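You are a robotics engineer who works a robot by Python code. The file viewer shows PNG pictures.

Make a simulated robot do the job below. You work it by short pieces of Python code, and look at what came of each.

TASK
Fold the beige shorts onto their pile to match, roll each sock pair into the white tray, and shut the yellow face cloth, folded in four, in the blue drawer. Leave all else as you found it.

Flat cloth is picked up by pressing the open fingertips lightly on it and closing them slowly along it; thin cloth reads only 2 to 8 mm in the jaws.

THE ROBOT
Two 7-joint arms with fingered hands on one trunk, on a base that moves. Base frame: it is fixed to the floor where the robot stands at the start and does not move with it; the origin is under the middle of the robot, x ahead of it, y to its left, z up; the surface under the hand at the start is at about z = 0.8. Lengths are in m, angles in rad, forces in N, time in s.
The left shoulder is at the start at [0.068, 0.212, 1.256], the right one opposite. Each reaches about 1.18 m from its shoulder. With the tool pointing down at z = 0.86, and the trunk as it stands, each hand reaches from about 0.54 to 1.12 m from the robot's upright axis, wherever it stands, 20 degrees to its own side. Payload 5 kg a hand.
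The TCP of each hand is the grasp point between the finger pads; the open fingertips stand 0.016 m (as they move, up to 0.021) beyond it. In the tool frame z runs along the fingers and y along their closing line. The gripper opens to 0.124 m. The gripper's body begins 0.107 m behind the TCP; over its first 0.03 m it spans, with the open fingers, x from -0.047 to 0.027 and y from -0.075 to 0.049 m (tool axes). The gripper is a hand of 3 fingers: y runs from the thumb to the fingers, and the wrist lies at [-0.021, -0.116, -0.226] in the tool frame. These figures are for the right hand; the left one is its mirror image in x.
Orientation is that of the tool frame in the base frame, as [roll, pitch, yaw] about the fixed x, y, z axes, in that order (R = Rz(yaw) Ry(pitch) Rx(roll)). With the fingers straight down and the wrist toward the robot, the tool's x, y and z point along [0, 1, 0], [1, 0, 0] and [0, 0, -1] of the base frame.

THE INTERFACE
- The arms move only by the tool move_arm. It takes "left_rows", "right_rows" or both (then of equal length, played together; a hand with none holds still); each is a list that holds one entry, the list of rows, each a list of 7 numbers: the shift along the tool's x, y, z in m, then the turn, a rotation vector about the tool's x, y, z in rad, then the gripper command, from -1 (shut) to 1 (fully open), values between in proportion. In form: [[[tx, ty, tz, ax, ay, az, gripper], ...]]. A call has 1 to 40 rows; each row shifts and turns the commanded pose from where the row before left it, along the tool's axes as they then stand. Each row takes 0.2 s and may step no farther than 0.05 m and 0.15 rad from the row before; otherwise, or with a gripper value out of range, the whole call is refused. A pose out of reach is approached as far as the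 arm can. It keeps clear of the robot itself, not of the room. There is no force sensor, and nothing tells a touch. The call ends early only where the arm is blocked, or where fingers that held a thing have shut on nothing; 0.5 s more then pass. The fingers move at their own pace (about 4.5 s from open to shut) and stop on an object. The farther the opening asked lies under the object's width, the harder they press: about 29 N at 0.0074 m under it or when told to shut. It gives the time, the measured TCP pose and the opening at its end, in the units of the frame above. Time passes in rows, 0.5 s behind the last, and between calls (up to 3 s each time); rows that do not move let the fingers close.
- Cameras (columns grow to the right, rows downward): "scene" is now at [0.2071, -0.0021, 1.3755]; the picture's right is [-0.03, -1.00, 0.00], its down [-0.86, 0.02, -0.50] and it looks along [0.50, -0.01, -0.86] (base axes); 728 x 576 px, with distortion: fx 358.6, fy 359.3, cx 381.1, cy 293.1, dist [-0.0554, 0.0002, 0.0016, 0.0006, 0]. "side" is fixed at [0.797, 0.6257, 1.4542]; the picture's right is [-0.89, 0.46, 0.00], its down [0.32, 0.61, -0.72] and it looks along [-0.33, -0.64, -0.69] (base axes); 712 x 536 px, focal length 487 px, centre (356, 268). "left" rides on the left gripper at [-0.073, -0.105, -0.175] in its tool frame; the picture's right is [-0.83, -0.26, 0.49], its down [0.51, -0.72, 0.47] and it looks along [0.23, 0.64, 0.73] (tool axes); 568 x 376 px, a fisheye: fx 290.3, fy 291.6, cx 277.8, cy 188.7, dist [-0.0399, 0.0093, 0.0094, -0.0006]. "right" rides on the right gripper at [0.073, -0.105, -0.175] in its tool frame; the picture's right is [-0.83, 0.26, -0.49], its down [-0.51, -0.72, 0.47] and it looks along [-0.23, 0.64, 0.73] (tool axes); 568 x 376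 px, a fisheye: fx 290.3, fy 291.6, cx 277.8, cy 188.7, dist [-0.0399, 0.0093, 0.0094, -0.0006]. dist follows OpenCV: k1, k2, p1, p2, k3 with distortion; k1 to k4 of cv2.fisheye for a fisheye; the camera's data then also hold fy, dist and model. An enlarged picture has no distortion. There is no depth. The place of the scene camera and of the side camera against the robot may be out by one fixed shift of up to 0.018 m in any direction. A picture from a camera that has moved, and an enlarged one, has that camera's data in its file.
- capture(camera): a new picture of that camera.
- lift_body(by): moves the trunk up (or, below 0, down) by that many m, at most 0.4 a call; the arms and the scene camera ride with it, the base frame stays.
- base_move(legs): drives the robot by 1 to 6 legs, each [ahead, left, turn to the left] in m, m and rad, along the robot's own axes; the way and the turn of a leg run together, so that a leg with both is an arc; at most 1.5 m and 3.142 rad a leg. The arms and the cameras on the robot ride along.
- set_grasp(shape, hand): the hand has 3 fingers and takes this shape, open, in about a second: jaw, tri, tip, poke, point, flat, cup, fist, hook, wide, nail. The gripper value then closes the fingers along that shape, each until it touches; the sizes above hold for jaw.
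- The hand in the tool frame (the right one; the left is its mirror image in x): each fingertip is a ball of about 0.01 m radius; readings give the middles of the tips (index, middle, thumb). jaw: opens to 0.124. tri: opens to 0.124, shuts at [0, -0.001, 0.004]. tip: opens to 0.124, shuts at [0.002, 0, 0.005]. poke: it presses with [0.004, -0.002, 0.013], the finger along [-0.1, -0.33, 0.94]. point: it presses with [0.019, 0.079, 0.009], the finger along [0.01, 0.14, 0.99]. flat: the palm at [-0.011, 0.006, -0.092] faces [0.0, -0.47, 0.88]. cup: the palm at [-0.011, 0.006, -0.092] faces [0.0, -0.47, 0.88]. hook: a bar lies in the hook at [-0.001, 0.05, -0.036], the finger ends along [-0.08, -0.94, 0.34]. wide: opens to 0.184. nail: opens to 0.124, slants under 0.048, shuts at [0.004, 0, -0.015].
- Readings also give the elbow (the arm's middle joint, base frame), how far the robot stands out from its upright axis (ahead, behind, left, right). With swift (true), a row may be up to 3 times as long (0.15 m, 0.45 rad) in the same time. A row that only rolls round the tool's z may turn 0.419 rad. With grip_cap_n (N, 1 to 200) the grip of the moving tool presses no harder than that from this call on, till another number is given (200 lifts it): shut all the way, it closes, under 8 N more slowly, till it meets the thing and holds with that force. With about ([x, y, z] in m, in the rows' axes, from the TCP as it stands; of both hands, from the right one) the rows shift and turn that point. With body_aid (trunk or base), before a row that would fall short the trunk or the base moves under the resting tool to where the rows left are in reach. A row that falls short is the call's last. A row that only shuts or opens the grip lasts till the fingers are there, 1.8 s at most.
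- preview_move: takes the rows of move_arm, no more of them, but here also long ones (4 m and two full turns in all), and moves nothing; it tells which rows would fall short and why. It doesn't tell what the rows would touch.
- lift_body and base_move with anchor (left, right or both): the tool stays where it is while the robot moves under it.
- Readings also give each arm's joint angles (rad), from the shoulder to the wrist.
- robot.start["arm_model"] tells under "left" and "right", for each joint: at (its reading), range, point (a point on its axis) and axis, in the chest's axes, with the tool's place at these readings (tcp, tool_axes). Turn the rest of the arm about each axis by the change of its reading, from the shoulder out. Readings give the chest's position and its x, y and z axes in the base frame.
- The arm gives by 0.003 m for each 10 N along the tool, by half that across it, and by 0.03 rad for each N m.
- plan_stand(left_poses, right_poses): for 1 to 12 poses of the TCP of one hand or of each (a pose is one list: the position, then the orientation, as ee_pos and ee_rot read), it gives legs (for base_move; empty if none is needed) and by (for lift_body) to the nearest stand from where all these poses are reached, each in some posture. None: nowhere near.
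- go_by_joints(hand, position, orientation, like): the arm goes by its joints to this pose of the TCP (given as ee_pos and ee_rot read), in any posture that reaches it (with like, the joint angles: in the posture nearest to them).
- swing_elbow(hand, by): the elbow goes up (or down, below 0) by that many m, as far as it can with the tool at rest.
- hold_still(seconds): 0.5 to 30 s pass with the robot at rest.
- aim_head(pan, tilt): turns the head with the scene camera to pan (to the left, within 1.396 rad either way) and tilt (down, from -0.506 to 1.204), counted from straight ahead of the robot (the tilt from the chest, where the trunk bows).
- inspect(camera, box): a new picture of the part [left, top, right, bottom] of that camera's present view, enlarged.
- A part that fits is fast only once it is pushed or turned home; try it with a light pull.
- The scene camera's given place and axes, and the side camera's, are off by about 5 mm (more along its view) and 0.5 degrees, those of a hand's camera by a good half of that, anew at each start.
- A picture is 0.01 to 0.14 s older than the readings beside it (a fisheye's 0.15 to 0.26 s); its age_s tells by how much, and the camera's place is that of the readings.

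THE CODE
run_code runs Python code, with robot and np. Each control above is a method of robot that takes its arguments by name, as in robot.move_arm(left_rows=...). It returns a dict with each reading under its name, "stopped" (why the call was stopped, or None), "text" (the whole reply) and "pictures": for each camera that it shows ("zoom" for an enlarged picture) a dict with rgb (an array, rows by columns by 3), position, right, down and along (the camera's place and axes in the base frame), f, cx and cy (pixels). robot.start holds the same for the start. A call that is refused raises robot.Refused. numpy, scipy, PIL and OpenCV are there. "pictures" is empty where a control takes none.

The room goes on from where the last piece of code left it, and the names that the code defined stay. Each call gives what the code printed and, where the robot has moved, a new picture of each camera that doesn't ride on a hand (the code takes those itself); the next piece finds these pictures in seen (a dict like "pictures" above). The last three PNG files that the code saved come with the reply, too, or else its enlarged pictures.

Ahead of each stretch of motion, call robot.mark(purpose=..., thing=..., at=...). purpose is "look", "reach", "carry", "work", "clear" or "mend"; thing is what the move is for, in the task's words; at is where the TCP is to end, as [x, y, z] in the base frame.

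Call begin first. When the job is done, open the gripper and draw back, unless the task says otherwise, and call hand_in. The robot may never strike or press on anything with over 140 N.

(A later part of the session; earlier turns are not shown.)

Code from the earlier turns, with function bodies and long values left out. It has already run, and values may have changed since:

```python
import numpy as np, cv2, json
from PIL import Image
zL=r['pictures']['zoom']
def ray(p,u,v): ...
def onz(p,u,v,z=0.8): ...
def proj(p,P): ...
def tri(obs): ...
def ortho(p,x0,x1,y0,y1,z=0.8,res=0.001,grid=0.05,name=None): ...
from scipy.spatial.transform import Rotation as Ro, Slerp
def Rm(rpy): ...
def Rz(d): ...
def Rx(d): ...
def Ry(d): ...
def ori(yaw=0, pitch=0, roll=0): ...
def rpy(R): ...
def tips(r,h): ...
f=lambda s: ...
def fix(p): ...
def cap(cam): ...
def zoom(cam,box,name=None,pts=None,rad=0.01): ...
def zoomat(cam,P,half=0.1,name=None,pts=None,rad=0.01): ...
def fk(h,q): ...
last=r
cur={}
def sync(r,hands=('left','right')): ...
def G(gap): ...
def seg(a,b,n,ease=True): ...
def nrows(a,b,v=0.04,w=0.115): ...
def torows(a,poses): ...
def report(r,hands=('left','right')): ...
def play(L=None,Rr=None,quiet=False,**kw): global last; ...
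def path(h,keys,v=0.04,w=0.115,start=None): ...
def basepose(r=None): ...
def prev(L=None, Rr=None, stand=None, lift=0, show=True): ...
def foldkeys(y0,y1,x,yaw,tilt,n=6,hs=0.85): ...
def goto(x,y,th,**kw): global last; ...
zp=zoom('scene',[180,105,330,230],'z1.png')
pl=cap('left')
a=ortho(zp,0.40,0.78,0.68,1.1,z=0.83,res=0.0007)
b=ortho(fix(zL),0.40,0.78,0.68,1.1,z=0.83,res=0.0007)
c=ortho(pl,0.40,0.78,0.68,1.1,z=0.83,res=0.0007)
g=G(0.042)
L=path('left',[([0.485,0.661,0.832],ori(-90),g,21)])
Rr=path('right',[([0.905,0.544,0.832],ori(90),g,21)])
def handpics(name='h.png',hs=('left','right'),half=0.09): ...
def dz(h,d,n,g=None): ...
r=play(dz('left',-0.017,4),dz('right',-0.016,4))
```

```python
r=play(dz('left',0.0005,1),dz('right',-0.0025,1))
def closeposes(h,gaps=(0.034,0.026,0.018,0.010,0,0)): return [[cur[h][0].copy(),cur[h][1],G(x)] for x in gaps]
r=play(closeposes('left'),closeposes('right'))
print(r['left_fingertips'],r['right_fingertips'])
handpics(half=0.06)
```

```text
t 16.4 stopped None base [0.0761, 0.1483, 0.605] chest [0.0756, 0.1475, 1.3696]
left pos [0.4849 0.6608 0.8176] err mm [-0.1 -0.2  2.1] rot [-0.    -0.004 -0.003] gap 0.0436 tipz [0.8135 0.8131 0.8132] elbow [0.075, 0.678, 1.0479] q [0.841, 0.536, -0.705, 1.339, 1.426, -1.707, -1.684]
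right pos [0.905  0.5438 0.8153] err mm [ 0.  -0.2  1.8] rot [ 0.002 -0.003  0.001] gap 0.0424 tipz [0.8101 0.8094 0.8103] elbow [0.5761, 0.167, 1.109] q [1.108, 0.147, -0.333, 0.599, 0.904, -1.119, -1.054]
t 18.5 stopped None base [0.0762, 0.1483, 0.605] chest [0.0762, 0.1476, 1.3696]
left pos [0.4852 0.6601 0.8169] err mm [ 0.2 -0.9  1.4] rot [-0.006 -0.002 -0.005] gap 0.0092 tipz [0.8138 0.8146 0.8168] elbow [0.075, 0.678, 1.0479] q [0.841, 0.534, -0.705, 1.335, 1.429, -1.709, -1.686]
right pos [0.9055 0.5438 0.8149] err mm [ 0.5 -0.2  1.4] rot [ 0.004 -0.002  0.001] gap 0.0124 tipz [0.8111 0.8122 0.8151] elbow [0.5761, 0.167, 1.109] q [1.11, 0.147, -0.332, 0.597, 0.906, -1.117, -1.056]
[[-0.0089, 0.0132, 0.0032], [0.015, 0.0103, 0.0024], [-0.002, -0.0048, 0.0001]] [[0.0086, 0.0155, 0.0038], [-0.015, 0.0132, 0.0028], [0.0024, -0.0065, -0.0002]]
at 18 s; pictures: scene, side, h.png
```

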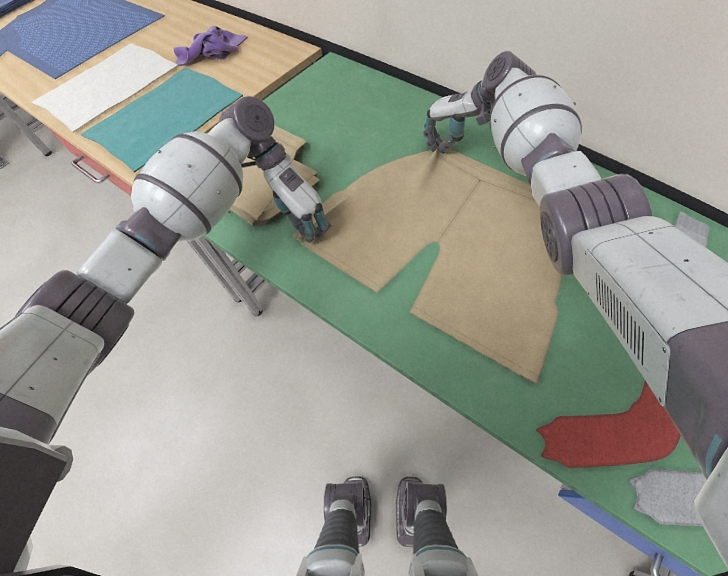

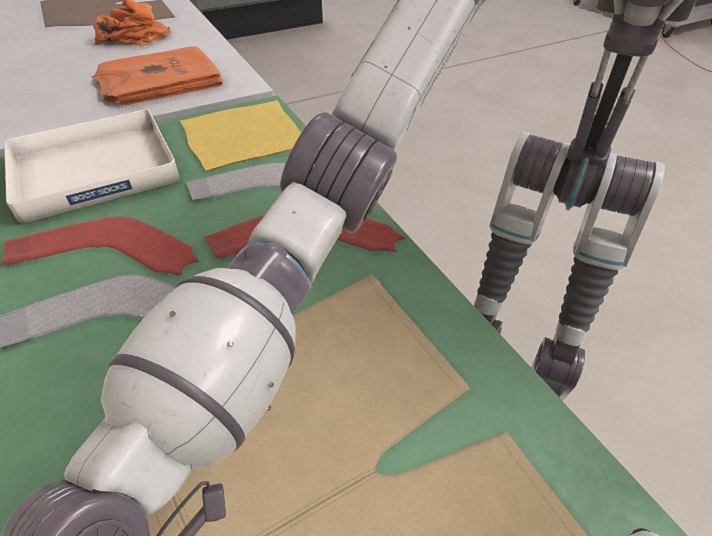

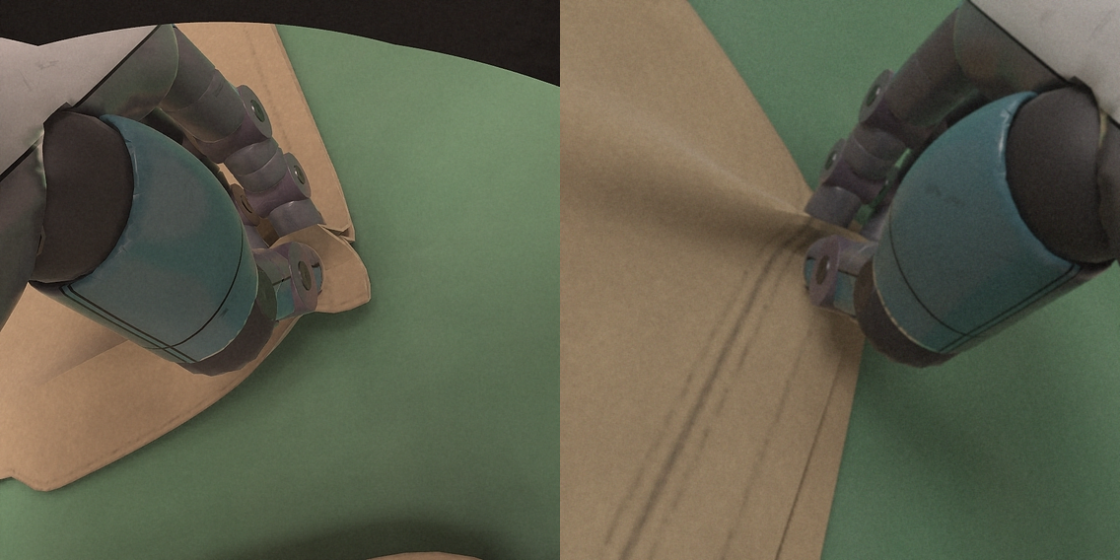

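```python
zs=zoom('scene',[270,110,600,400])
ortho(zs,0.40,1.0,0.02,0.76,z=0.802,res=0.0007,name='o.png')
```

```text
at 18 s; pictures: o.png
```

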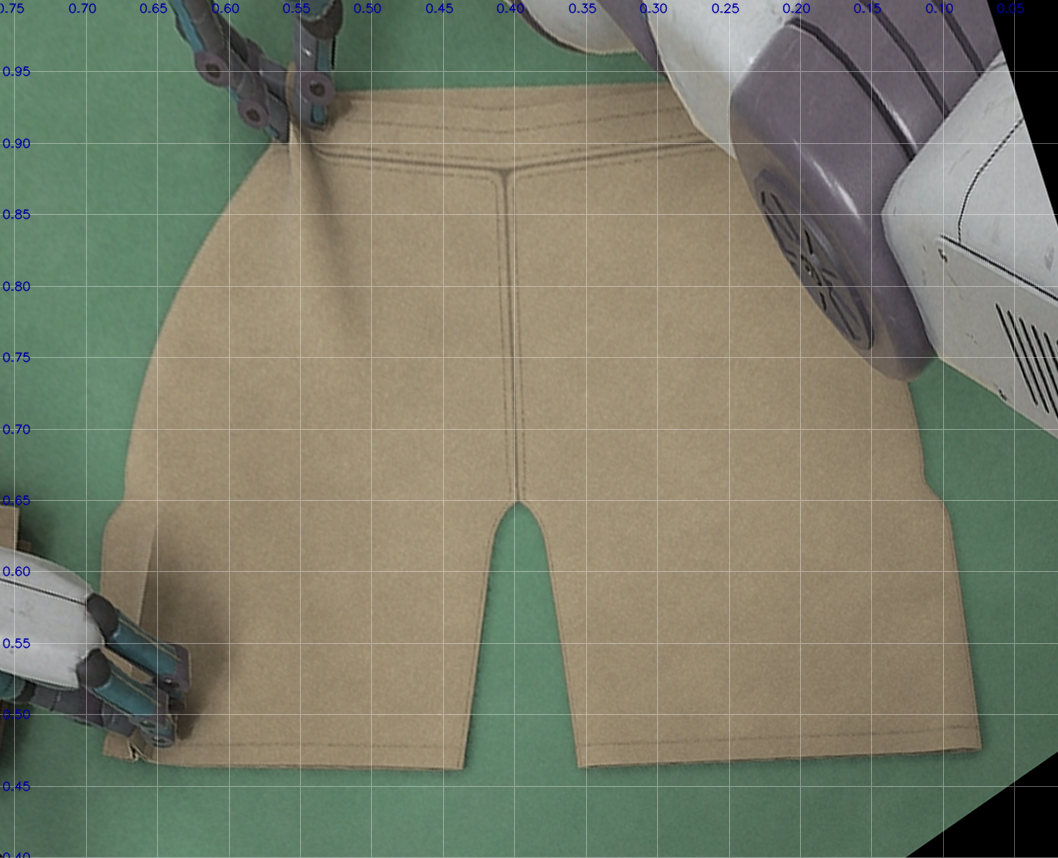

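```python
def arc(h,end,n,hs=0.85,dR=None,g=None,start=None):
    a=start or cur[h]; p0=a[0]; p1=np.array(end,float); rr=np.linalg.norm((p1-p0)[:2])/2; out=[]
    rv=Ro.from_matrix(dR).as_rotvec() if dR is not None else np.zeros(3)
    for s in np.arange(1,n+1)/n:
        t=0.4*s+0.6*(3*s*s-2*s**3); u=(1-np.cos(np.pi*t))/2
        p=p0+(p1-p0)*u+[0,0,hs*rr*np.sin(np.pi*t)]
        out.append([p,Ro.from_rotvec(rv*u).as_matrix()@a[1],a[2] if g is None else g])
    return out
robot.mark(purpose="work", thing="beige shorts", at=[0.505,0.126,0.84])
L=arc('left',[0.505,0.126,0.84],32,0.75,Rx(35)); Rr=arc('right',[0.915,0.270,0.838],32,0.8,Rx(30))
t=prev(L,Rr)
if t.startswith('every'):
    r=play(L,Rr); handpics(half=0.1)
```

```text
every row is in reach
t 25.4 stopped None base [0.0761, 0.1483, 0.605] chest [0.0767, 0.1484, 1.3697]
left pos [0.5041 0.1256 0.8412] err mm [-0.9 -0.4  1.2] rot [-0.007 -0.002 -0.003] gap 0.0044 tipz [0.8301 0.8356 0.843 ] elbow [0.326, 0.488, 1.0809] q [1.112, -0.082, -1.634, 1.7, 0.951, -1.606, -0.403]
right pos [0.9152 0.27   0.8381] err mm [0.2 0.  0.1] rot [-0.    -0.003  0.004] gap 0.0032 tipz [0.8393 0.8395 0.8326] elbow [0.51, -0.0589, 0.991] q [0.625, 0.435, 0.143, 1.087, 1.464, -1.323, -1.419]
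at 25 s; pictures: scene, side, h.png
```

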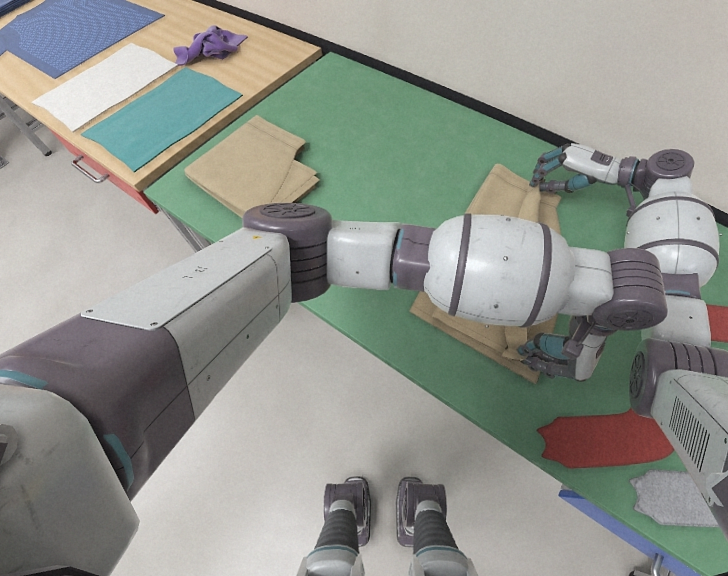

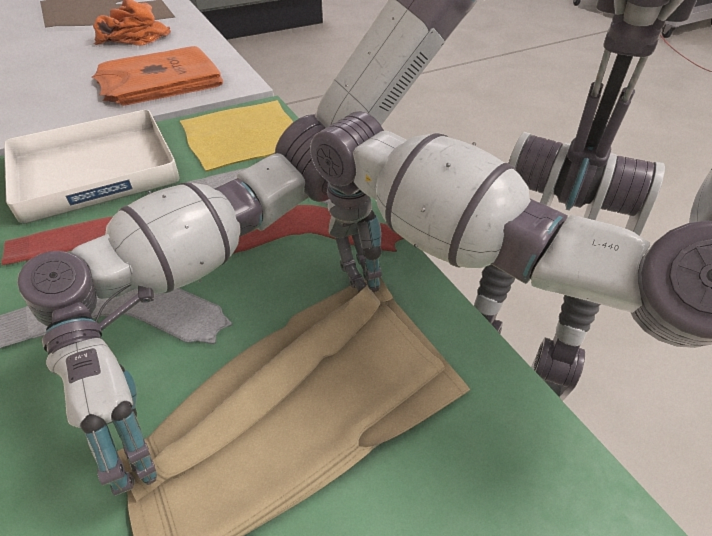

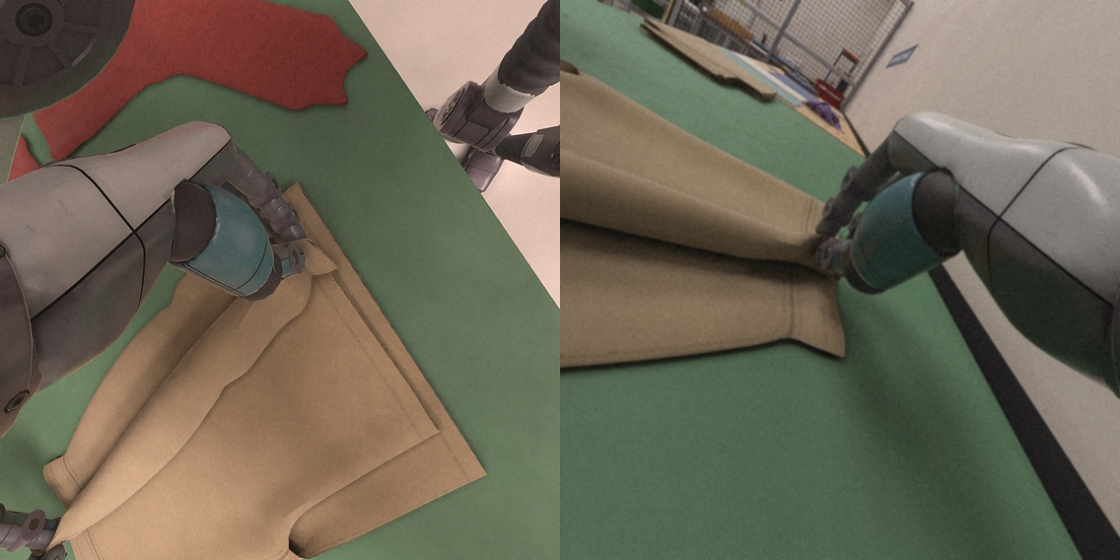

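```python
zs=zoom('side',[90,250,490,536],'z1.png')
a=ortho(zs,0.40,1.0,0.02,0.46,z=0.81,res=0.0007)
pl=cap('left')
b=ortho(pl,0.40,1.0,0.02,0.46,z=0.81,res=0.0007)
Image.fromarray(np.hstack([a,b])).save('o.png')
print(last['left_fingertips'],last['right_fingertips'])
zoom('side',[100,430,220,530],'z2.png');
```

```text
[[-0.0105, 0.0122, 0.005], [0.0144, 0.0071, 0.002], [-0.0038, -0.0043, 0.0008]] [[0.0117, 0.0141, 0.0067], [-0.0162, 0.0095, 0.0039], [0.0026, -0.0071, 0.0023]]
at 25 s; pictures: z1.png, o.png, z2.png
```

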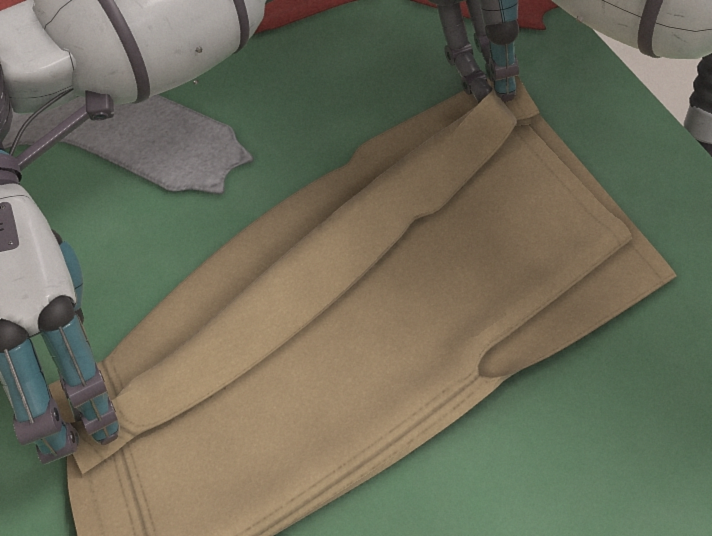

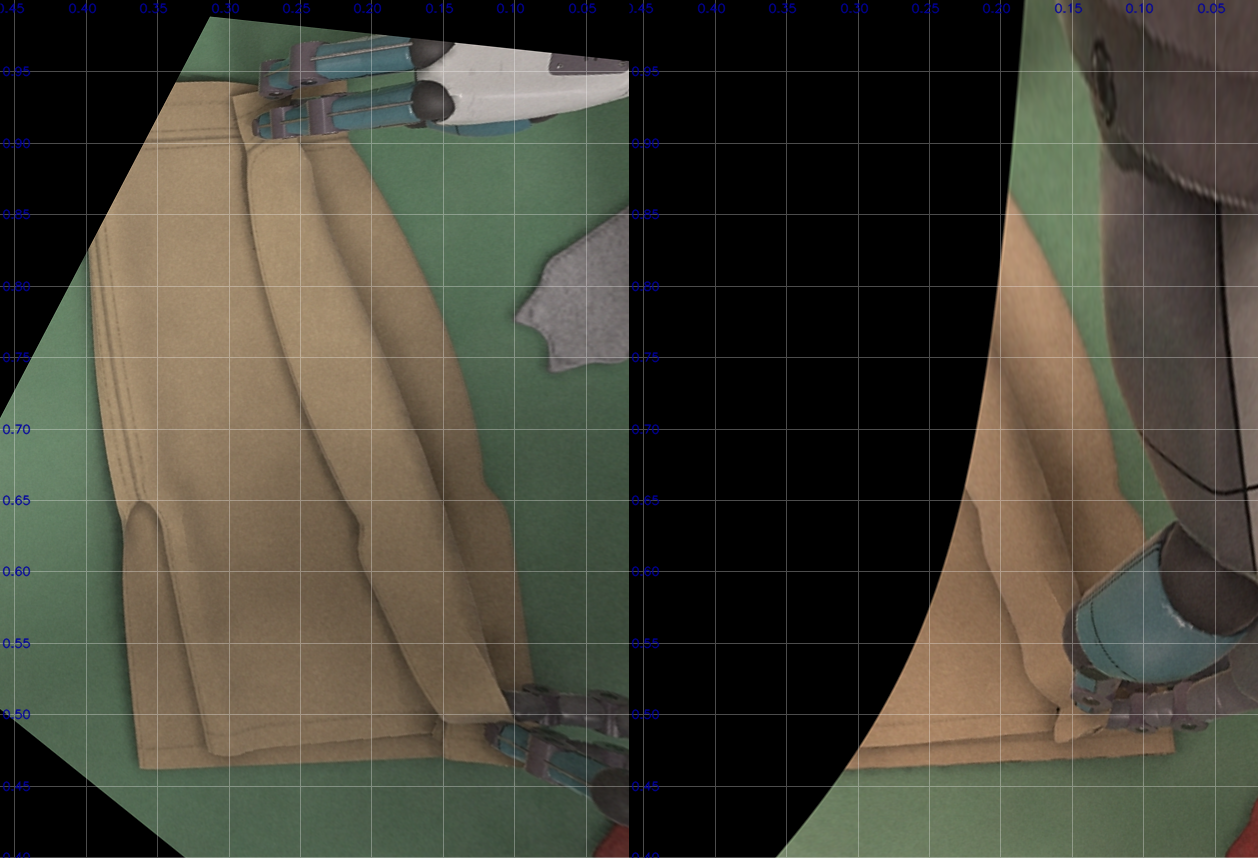

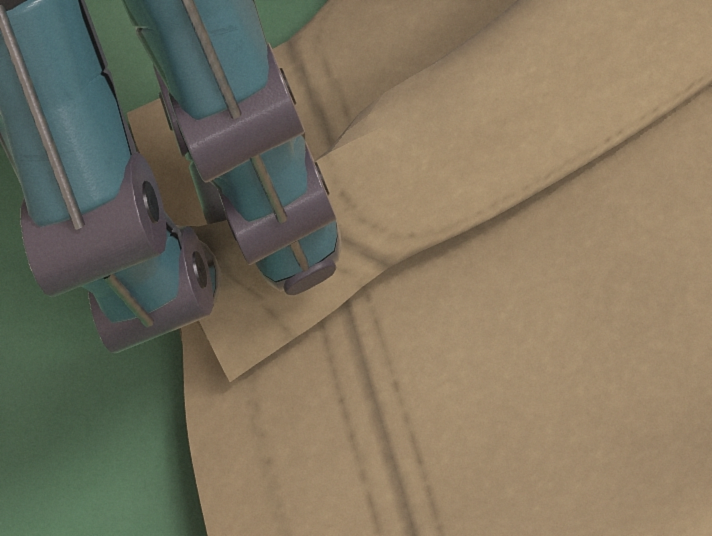

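```python
robot.mark(purpose="clear", thing="beige shorts", at=[0.505,0.126,0.838])
L=path('left',[([0.503,0.130,0.836],None,G(0.055),8)]); Rr=path('right',[([0.915,0.268,0.838],None,G(0.055),8)])
r=play(L,Rr)
zs=zoom('side',[90,250,490,536],'z1.png'); handpics(half=0.08)
```

```text
t 28.2 stopped None base [0.0761, 0.1483, 0.605] chest [0.0767, 0.1485, 1.3697]
left pos [0.5018 0.1294 0.8371] err mm [-1.2 -0.6  1.1] rot [-0.008 -0.003 -0.004] gap 0.0552 tipz [0.8112 0.812  0.8561] elbow [0.3231, 0.4919, 1.0789] q [1.108, -0.072, -1.637, 1.705, 0.948, -1.6, -0.405]
right pos [0.9155 0.2678 0.8375] err mm [ 0.5 -0.2 -0.5] rot [-0.    -0.003  0.004] gap 0.0548 tipz [0.852  0.8513 0.8157] elbow [0.5101, -0.06, 0.991] q [0.623, 0.436, 0.145, 1.086, 1.466, -1.323, -1.421]
at 28 s; pictures: scene, side, z1.png, h.png
```

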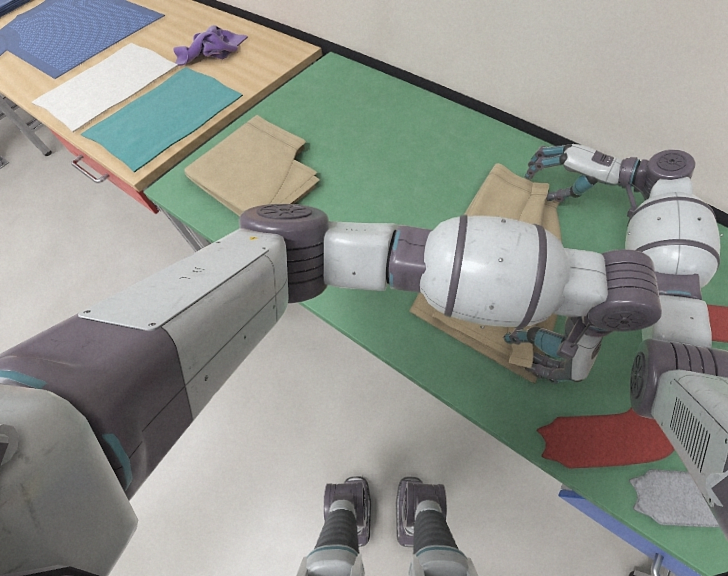

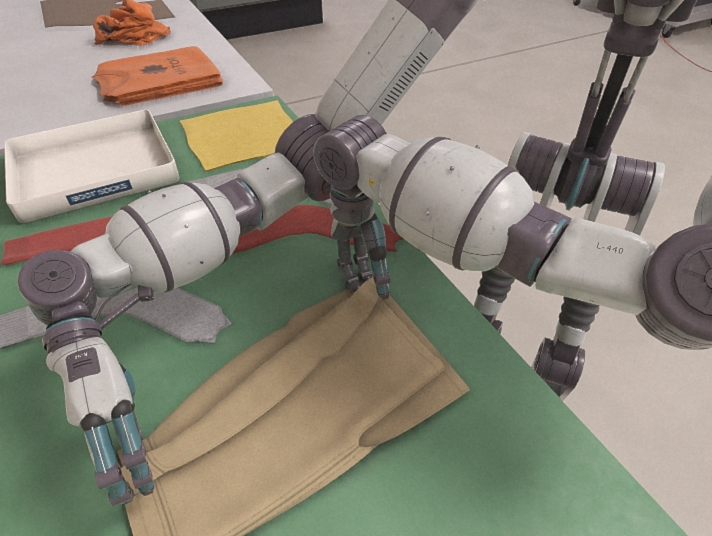

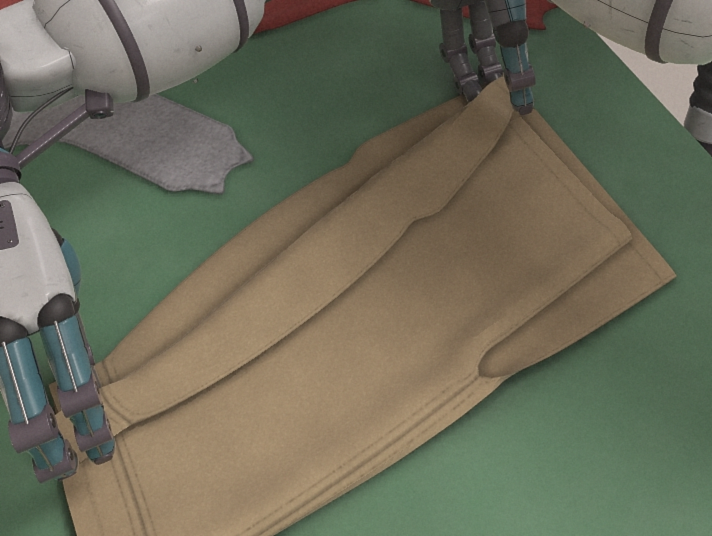

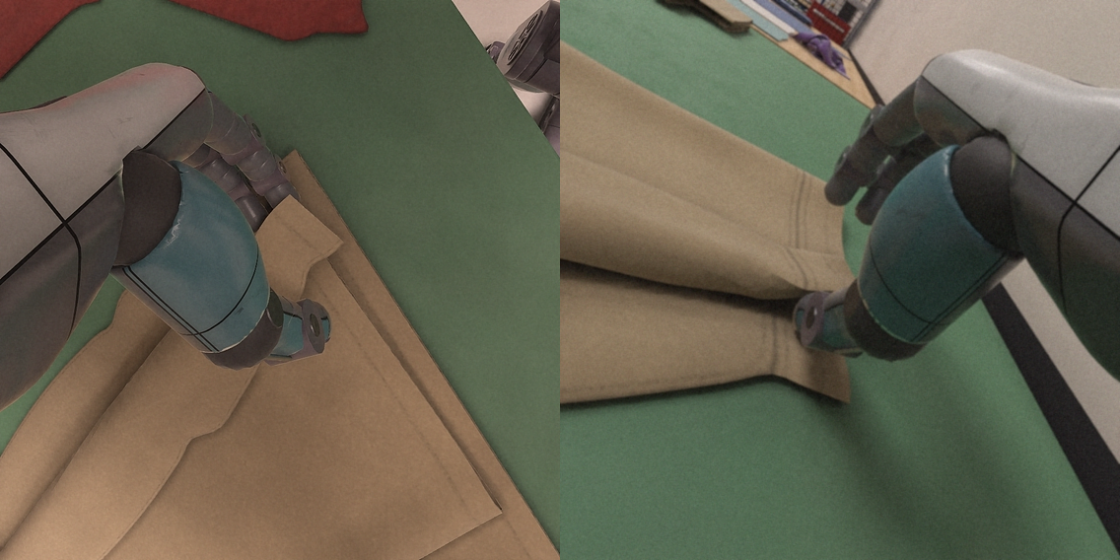

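```python
T=np.vstack([tips(last,'left'),tips(last,'right')]); print(T)
w1=zoom('scene',[490,140,590,220],'z1.png',T)
w2=zoom('scene',[480,315,580,395],'z2.png',T)
w3=zoom('side',[100,420,220,520],'z3.png',T)
```

```text
[[0.4939 0.1015 0.8112]
 [0.5184 0.1019 0.812 ]
 [0.5019 0.1635 0.8561]
 [0.9067 0.3035 0.852 ]
 [0.9314 0.3021 0.8513]
 [0.9156 0.2356 0.8157]]
at 28 s; pictures: z1.png, z2.png, z3.png
```

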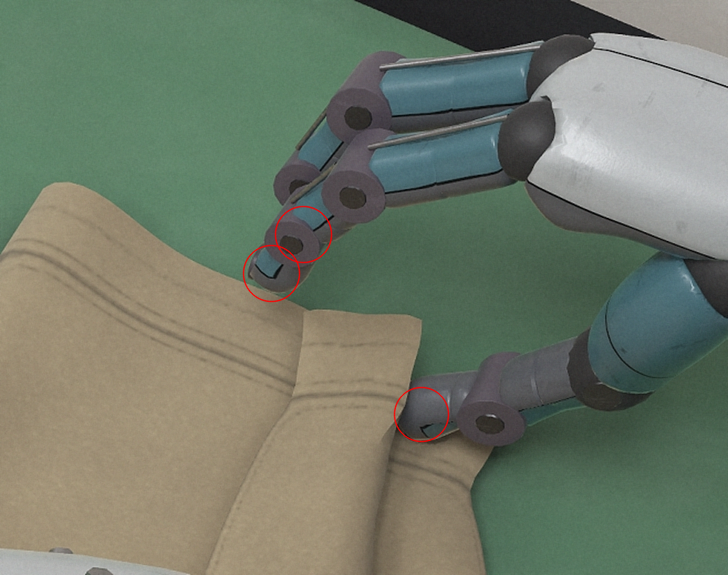

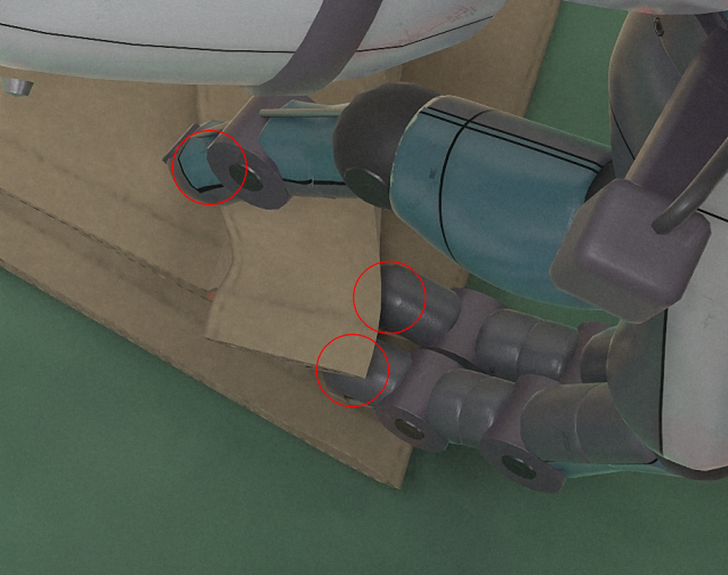

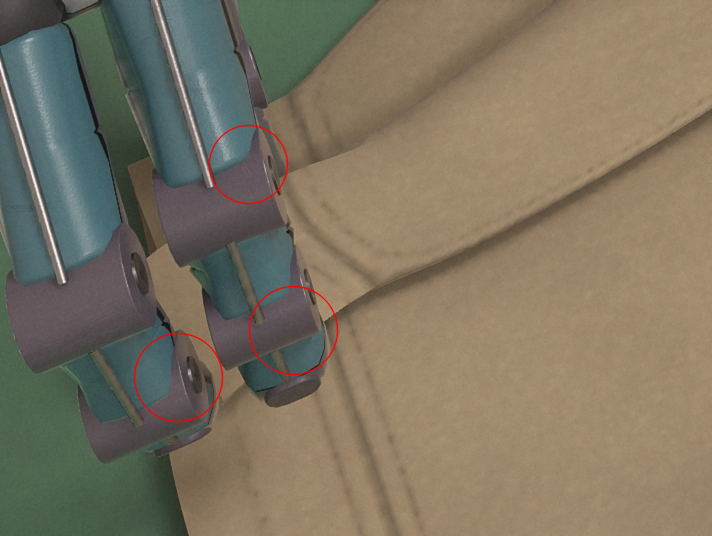

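```python
w4=zoom('side',[150,270,440,490]); pl=zoomat('left',[0.58,0.2,0.81],0.17); pr=zoomat('right',[0.85,0.26,0.81],0.12,'z1.png',T)
rows=[]
for z in (0.808,0.82):
    rows.append(np.hstack([ortho(p,0.44,0.74,0.06,0.40,z=z,res=0.0006,grid=0.02) for p in (w4,pl,w2)]))
Image.fromarray(np.vstack(rows)).save('o.png')
rows=[]
for z in (0.808,0.82):
    rows.append(np.hstack([ortho(p,0.80,0.98,0.16,0.42,z=z,res=0.0005,grid=0.02) for p in (w3,pr,w1)]))
Image.fromarray(np.vstack(rows)).save('o2.png')
```

```text
at 28 s; pictures: z1.png, o.png, o2.png
```

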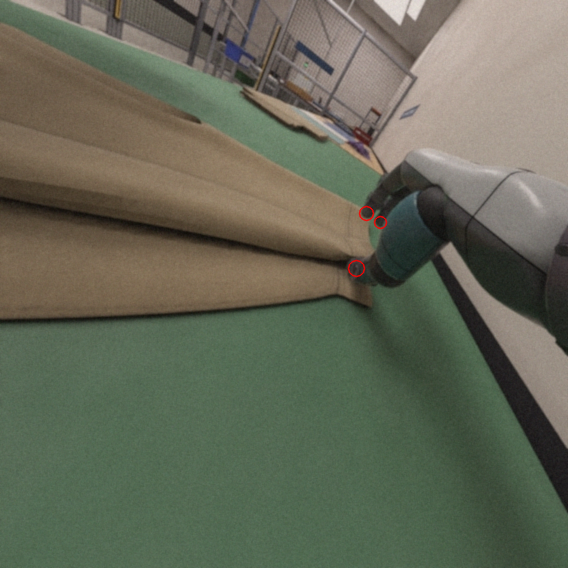

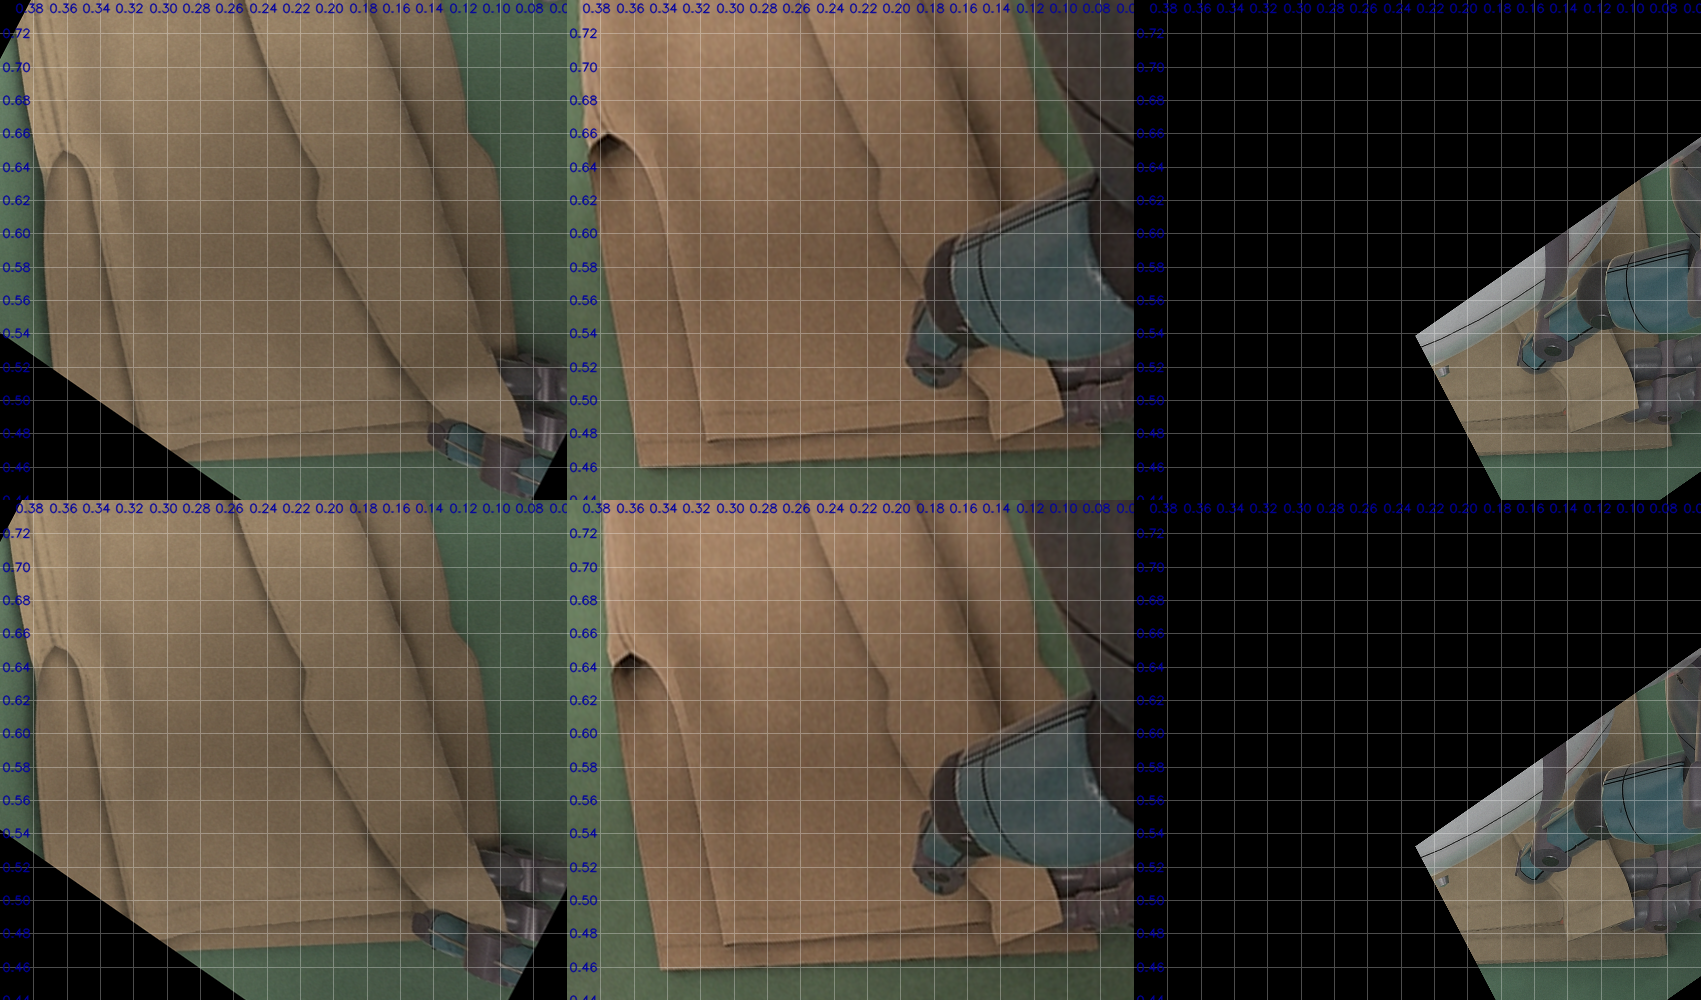

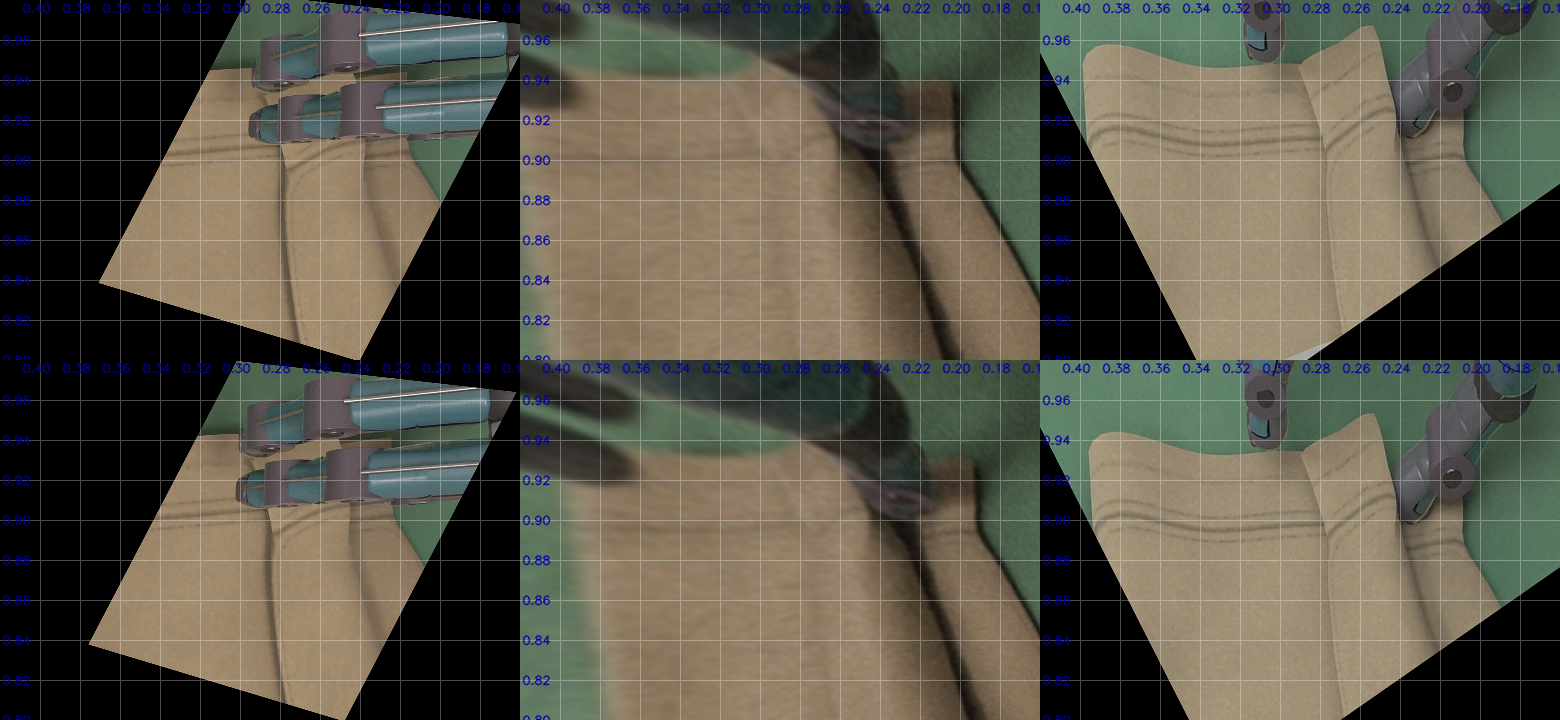

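```python
robot.mark(purpose="mend", thing="beige shorts", at=[0.57,0.05,0.85])
def at_tip(P,R,loc): return np.array(P,float)-R@np.array(loc,float)
g=G(0.07)
RL=Rx(-28)@ori(-90); RR=Rx(-28)@ori(90)
lt=[0,-0.045,0.0045]; rt=[-0.004,0.045,0.0055]
RLm=Rx(-5)@ori(-90); RRm=Rx(-5)@ori(90)
L=path('left',[(at_tip([0.53,0.18,0.858],RLm,lt),RLm,g,6),(at_tip([0.575,0.207,0.8195],RL,lt),RL,g,5)])
Rr=path('right',[(at_tip([0.895,0.305,0.858],RRm,rt),RRm,g,6),(at_tip([0.86,0.297,0.8175],RR,rt),RR,g,5)])
L2=path('left',[(at_tip([0.575,0.07,0.8195],RL,lt),RL,g,10)],start=L[-1])
R2=path('right',[(at_tip([0.86,0.18,0.8175],RR,rt),RR,g,10)],start=Rr[-1])
t=prev(L+L2,Rr+R2)
if t.startswith('every'):
    r=play(L,Rr); handpics(half=0.08)
```

```text
every row is in reach
t 31.0 stopped None base [0.0761, 0.1483, 0.605] chest [0.0765, 0.1481, 1.3697]
left pos [0.5734 0.1696 0.8455] err mm [-1.6  0.2  0.9] rot [-0.004  0.    -0.004] gap 0.0696 tipz [0.8631 0.8624 0.8204] elbow [0.1861, 0.547, 0.9939] q [0.824, 0.18, -1.122, 1.473, 1.728, -1.203, -1.325]
right pos [0.8564 0.2602 0.8432] err mm [ 0.4  0.4 -0.3] rot [ 0.002 -0.001 -0.003] gap 0.0676 tipz [0.8185 0.8173 0.8619] elbow [0.565, -0.0462, 1.0412] q [0.798, 0.522, -0.408, 1.332, 0.768, -1.642, -0.724]
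at 31 s; pictures: scene, side, h.png
```

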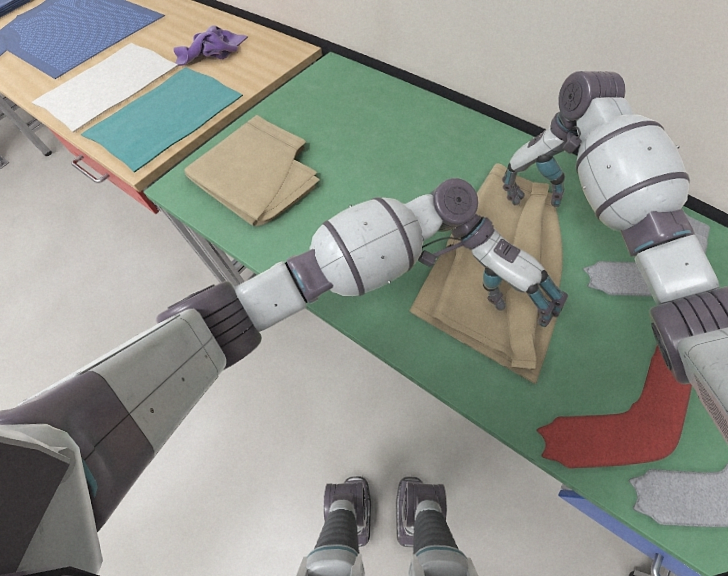

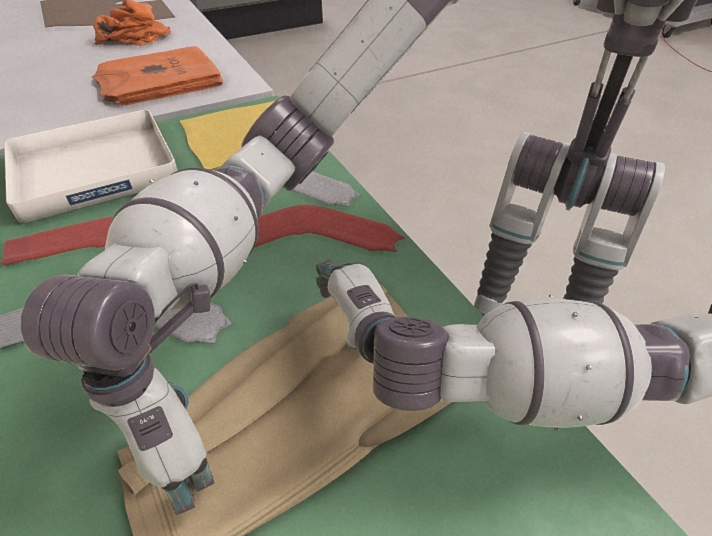

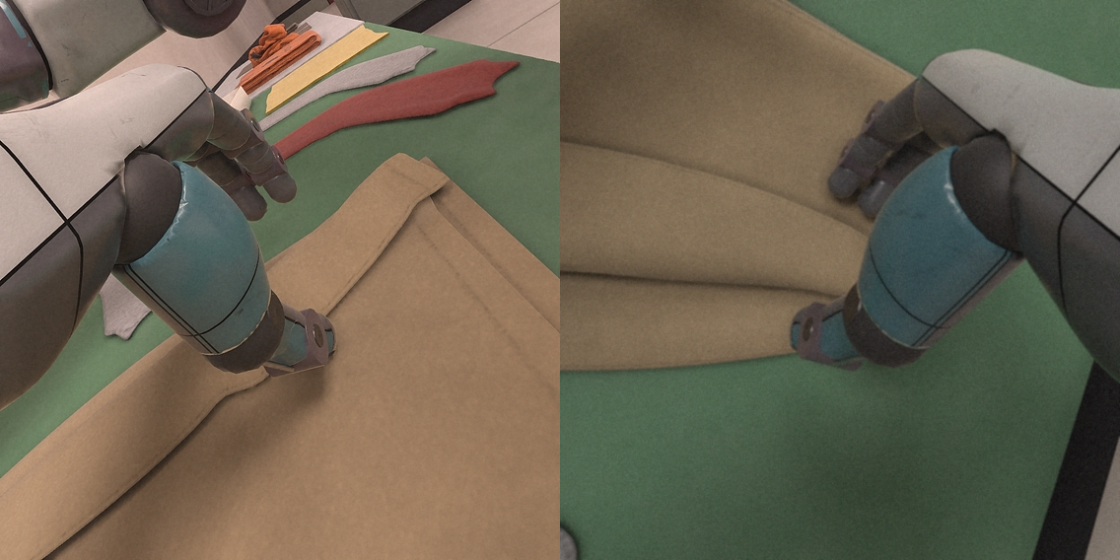

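```python
L2=path('left',[(at_tip([0.575,0.19,0.8175],RL,lt),RL,g,2),(at_tip([0.575,0.075,0.8175],RL,lt),RL,g,9)])
R2=path('right',[(at_tip([0.86,0.283,0.8165],RR,rt),RR,g,2),(at_tip([0.86,0.183,0.8165],RR,rt),RR,g,9)])
r=play(L2,R2); handpics(half=0.1)
```

```text
t 33.7 stopped None base [0.0761, 0.1483, 0.605] chest [0.0767, 0.1484, 1.3698]
left pos [0.574  0.037  0.8438] err mm [-1.  -0.4  1.2] rot [-0.002  0.    -0.004] gap 0.0696 tipz [0.8613 0.8606 0.8188] elbow [0.219, 0.4771, 0.9809] q [0.792, 0.023, -1.22, 1.456, 1.599, -1.084, -1.211]
right pos [0.8565 0.1459 0.8425] err mm [0.5 0.1 0. ] rot [ 0.003 -0.001 -0.003] gap 0.0676 tipz [0.8178 0.8166 0.8612] elbow [0.5441, -0.138, 1.0401] q [0.642, 0.672, -0.291, 1.457, 0.853, -1.644, -0.789]
at 34 s; pictures: scene, side, h.png
```

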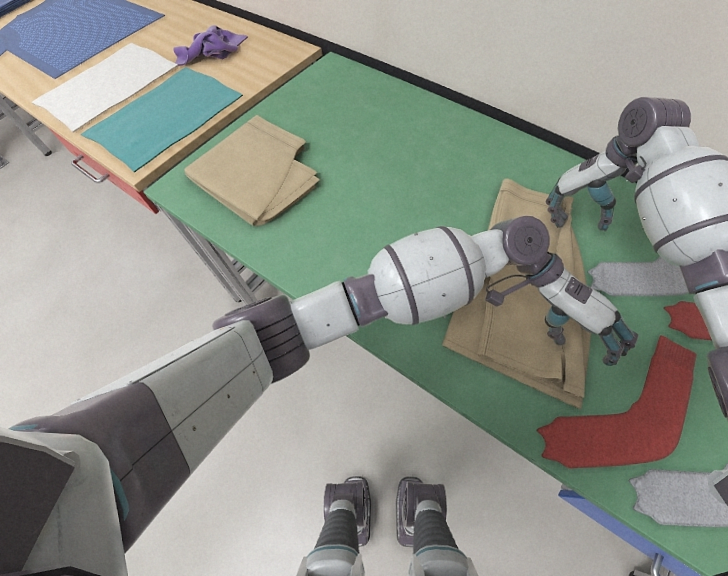

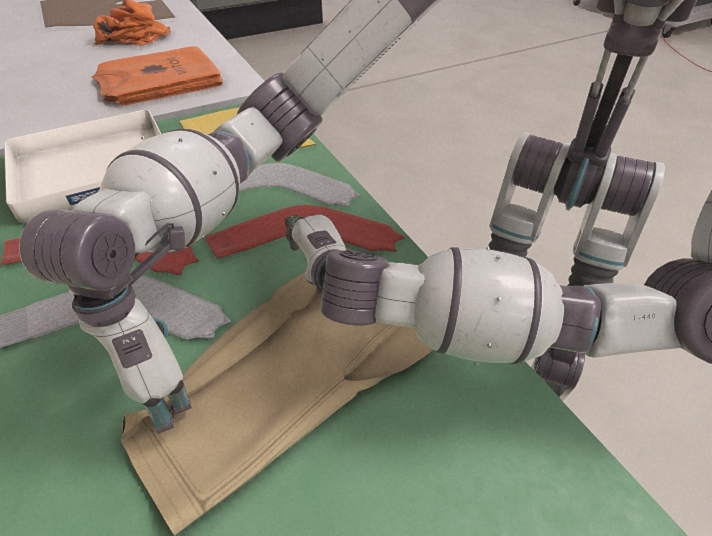

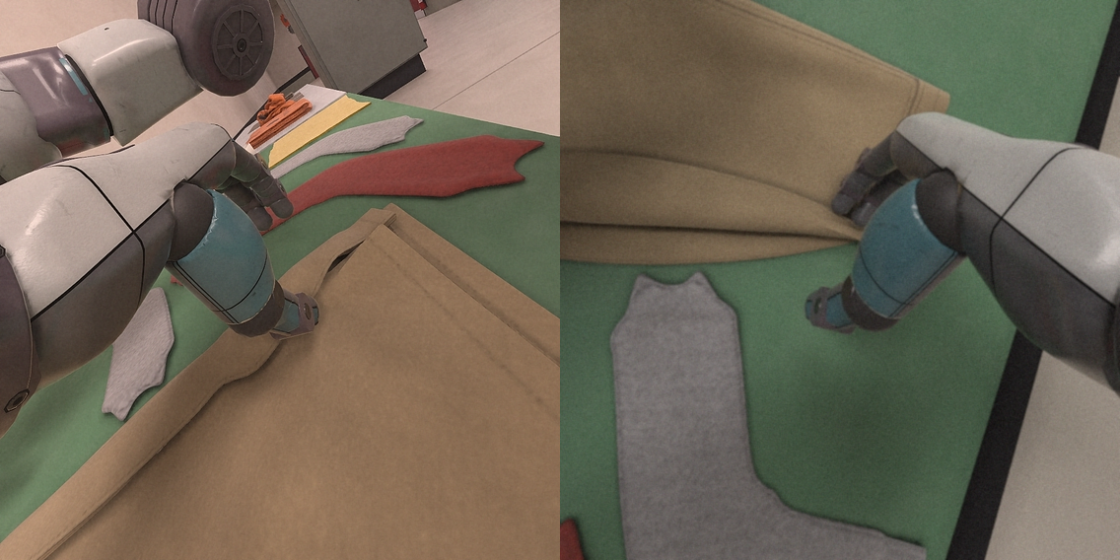

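```python
robot.mark(purpose="reach", thing="beige shorts", at=[0.9,0.3,0.95])
g=G(0.05)
L=path('left',[(cur['left'][0]+[0,0,0.04],None,None,2),([0.50,0.62,0.98],ori(5),g,18)])
Rr=path('right',[(cur['right'][0]+[0,0,0.04],None,None,2),([0.80,0.20,0.98],ori(65),g,18)])
t=prev(L,Rr)
if t.startswith('every'):
    r=play(L,Rr)
    zs=zoom('side',[90,250,490,536],'z1.png'); s3=zoom('scene',[400,150,640,430],'z2.png')
    Image.fromarray(np.hstack([ortho(p,0.40,1.0,-0.06,0.40,z=0.808,res=0.0007) for p in (zs,s3)])).save('o.png')
```

```text
every row is in reach
t 38.2 stopped None base [0.0761, 0.1483, 0.605] chest [0.0768, 0.1488, 1.3696]
left pos [0.4991 0.6209 0.9795] err mm [-0.9  0.9 -0.5] rot [-0.007  0.001 -0.   ] gap 0.0484 tipz [0.9741 0.9748 0.9754] elbow [-0.0369, 0.7349, 1.1028] q [0.808, 0.826, -0.768, 2.068, 0.808, -1.246, 0.407]
right pos [0.8    0.201  0.9797] err mm [ 0.   1.  -0.3] rot [ 0.001 -0.001 -0.003] gap 0.0492 tipz [0.9748 0.9748 0.9755] elbow [0.4759, -0.17, 0.995] q [0.419, 0.614, 0.07, 1.92, 0.904, -1.51, -0.3]
at 38 s; pictures: scene, side, z1.png, z2.png, o.png
```

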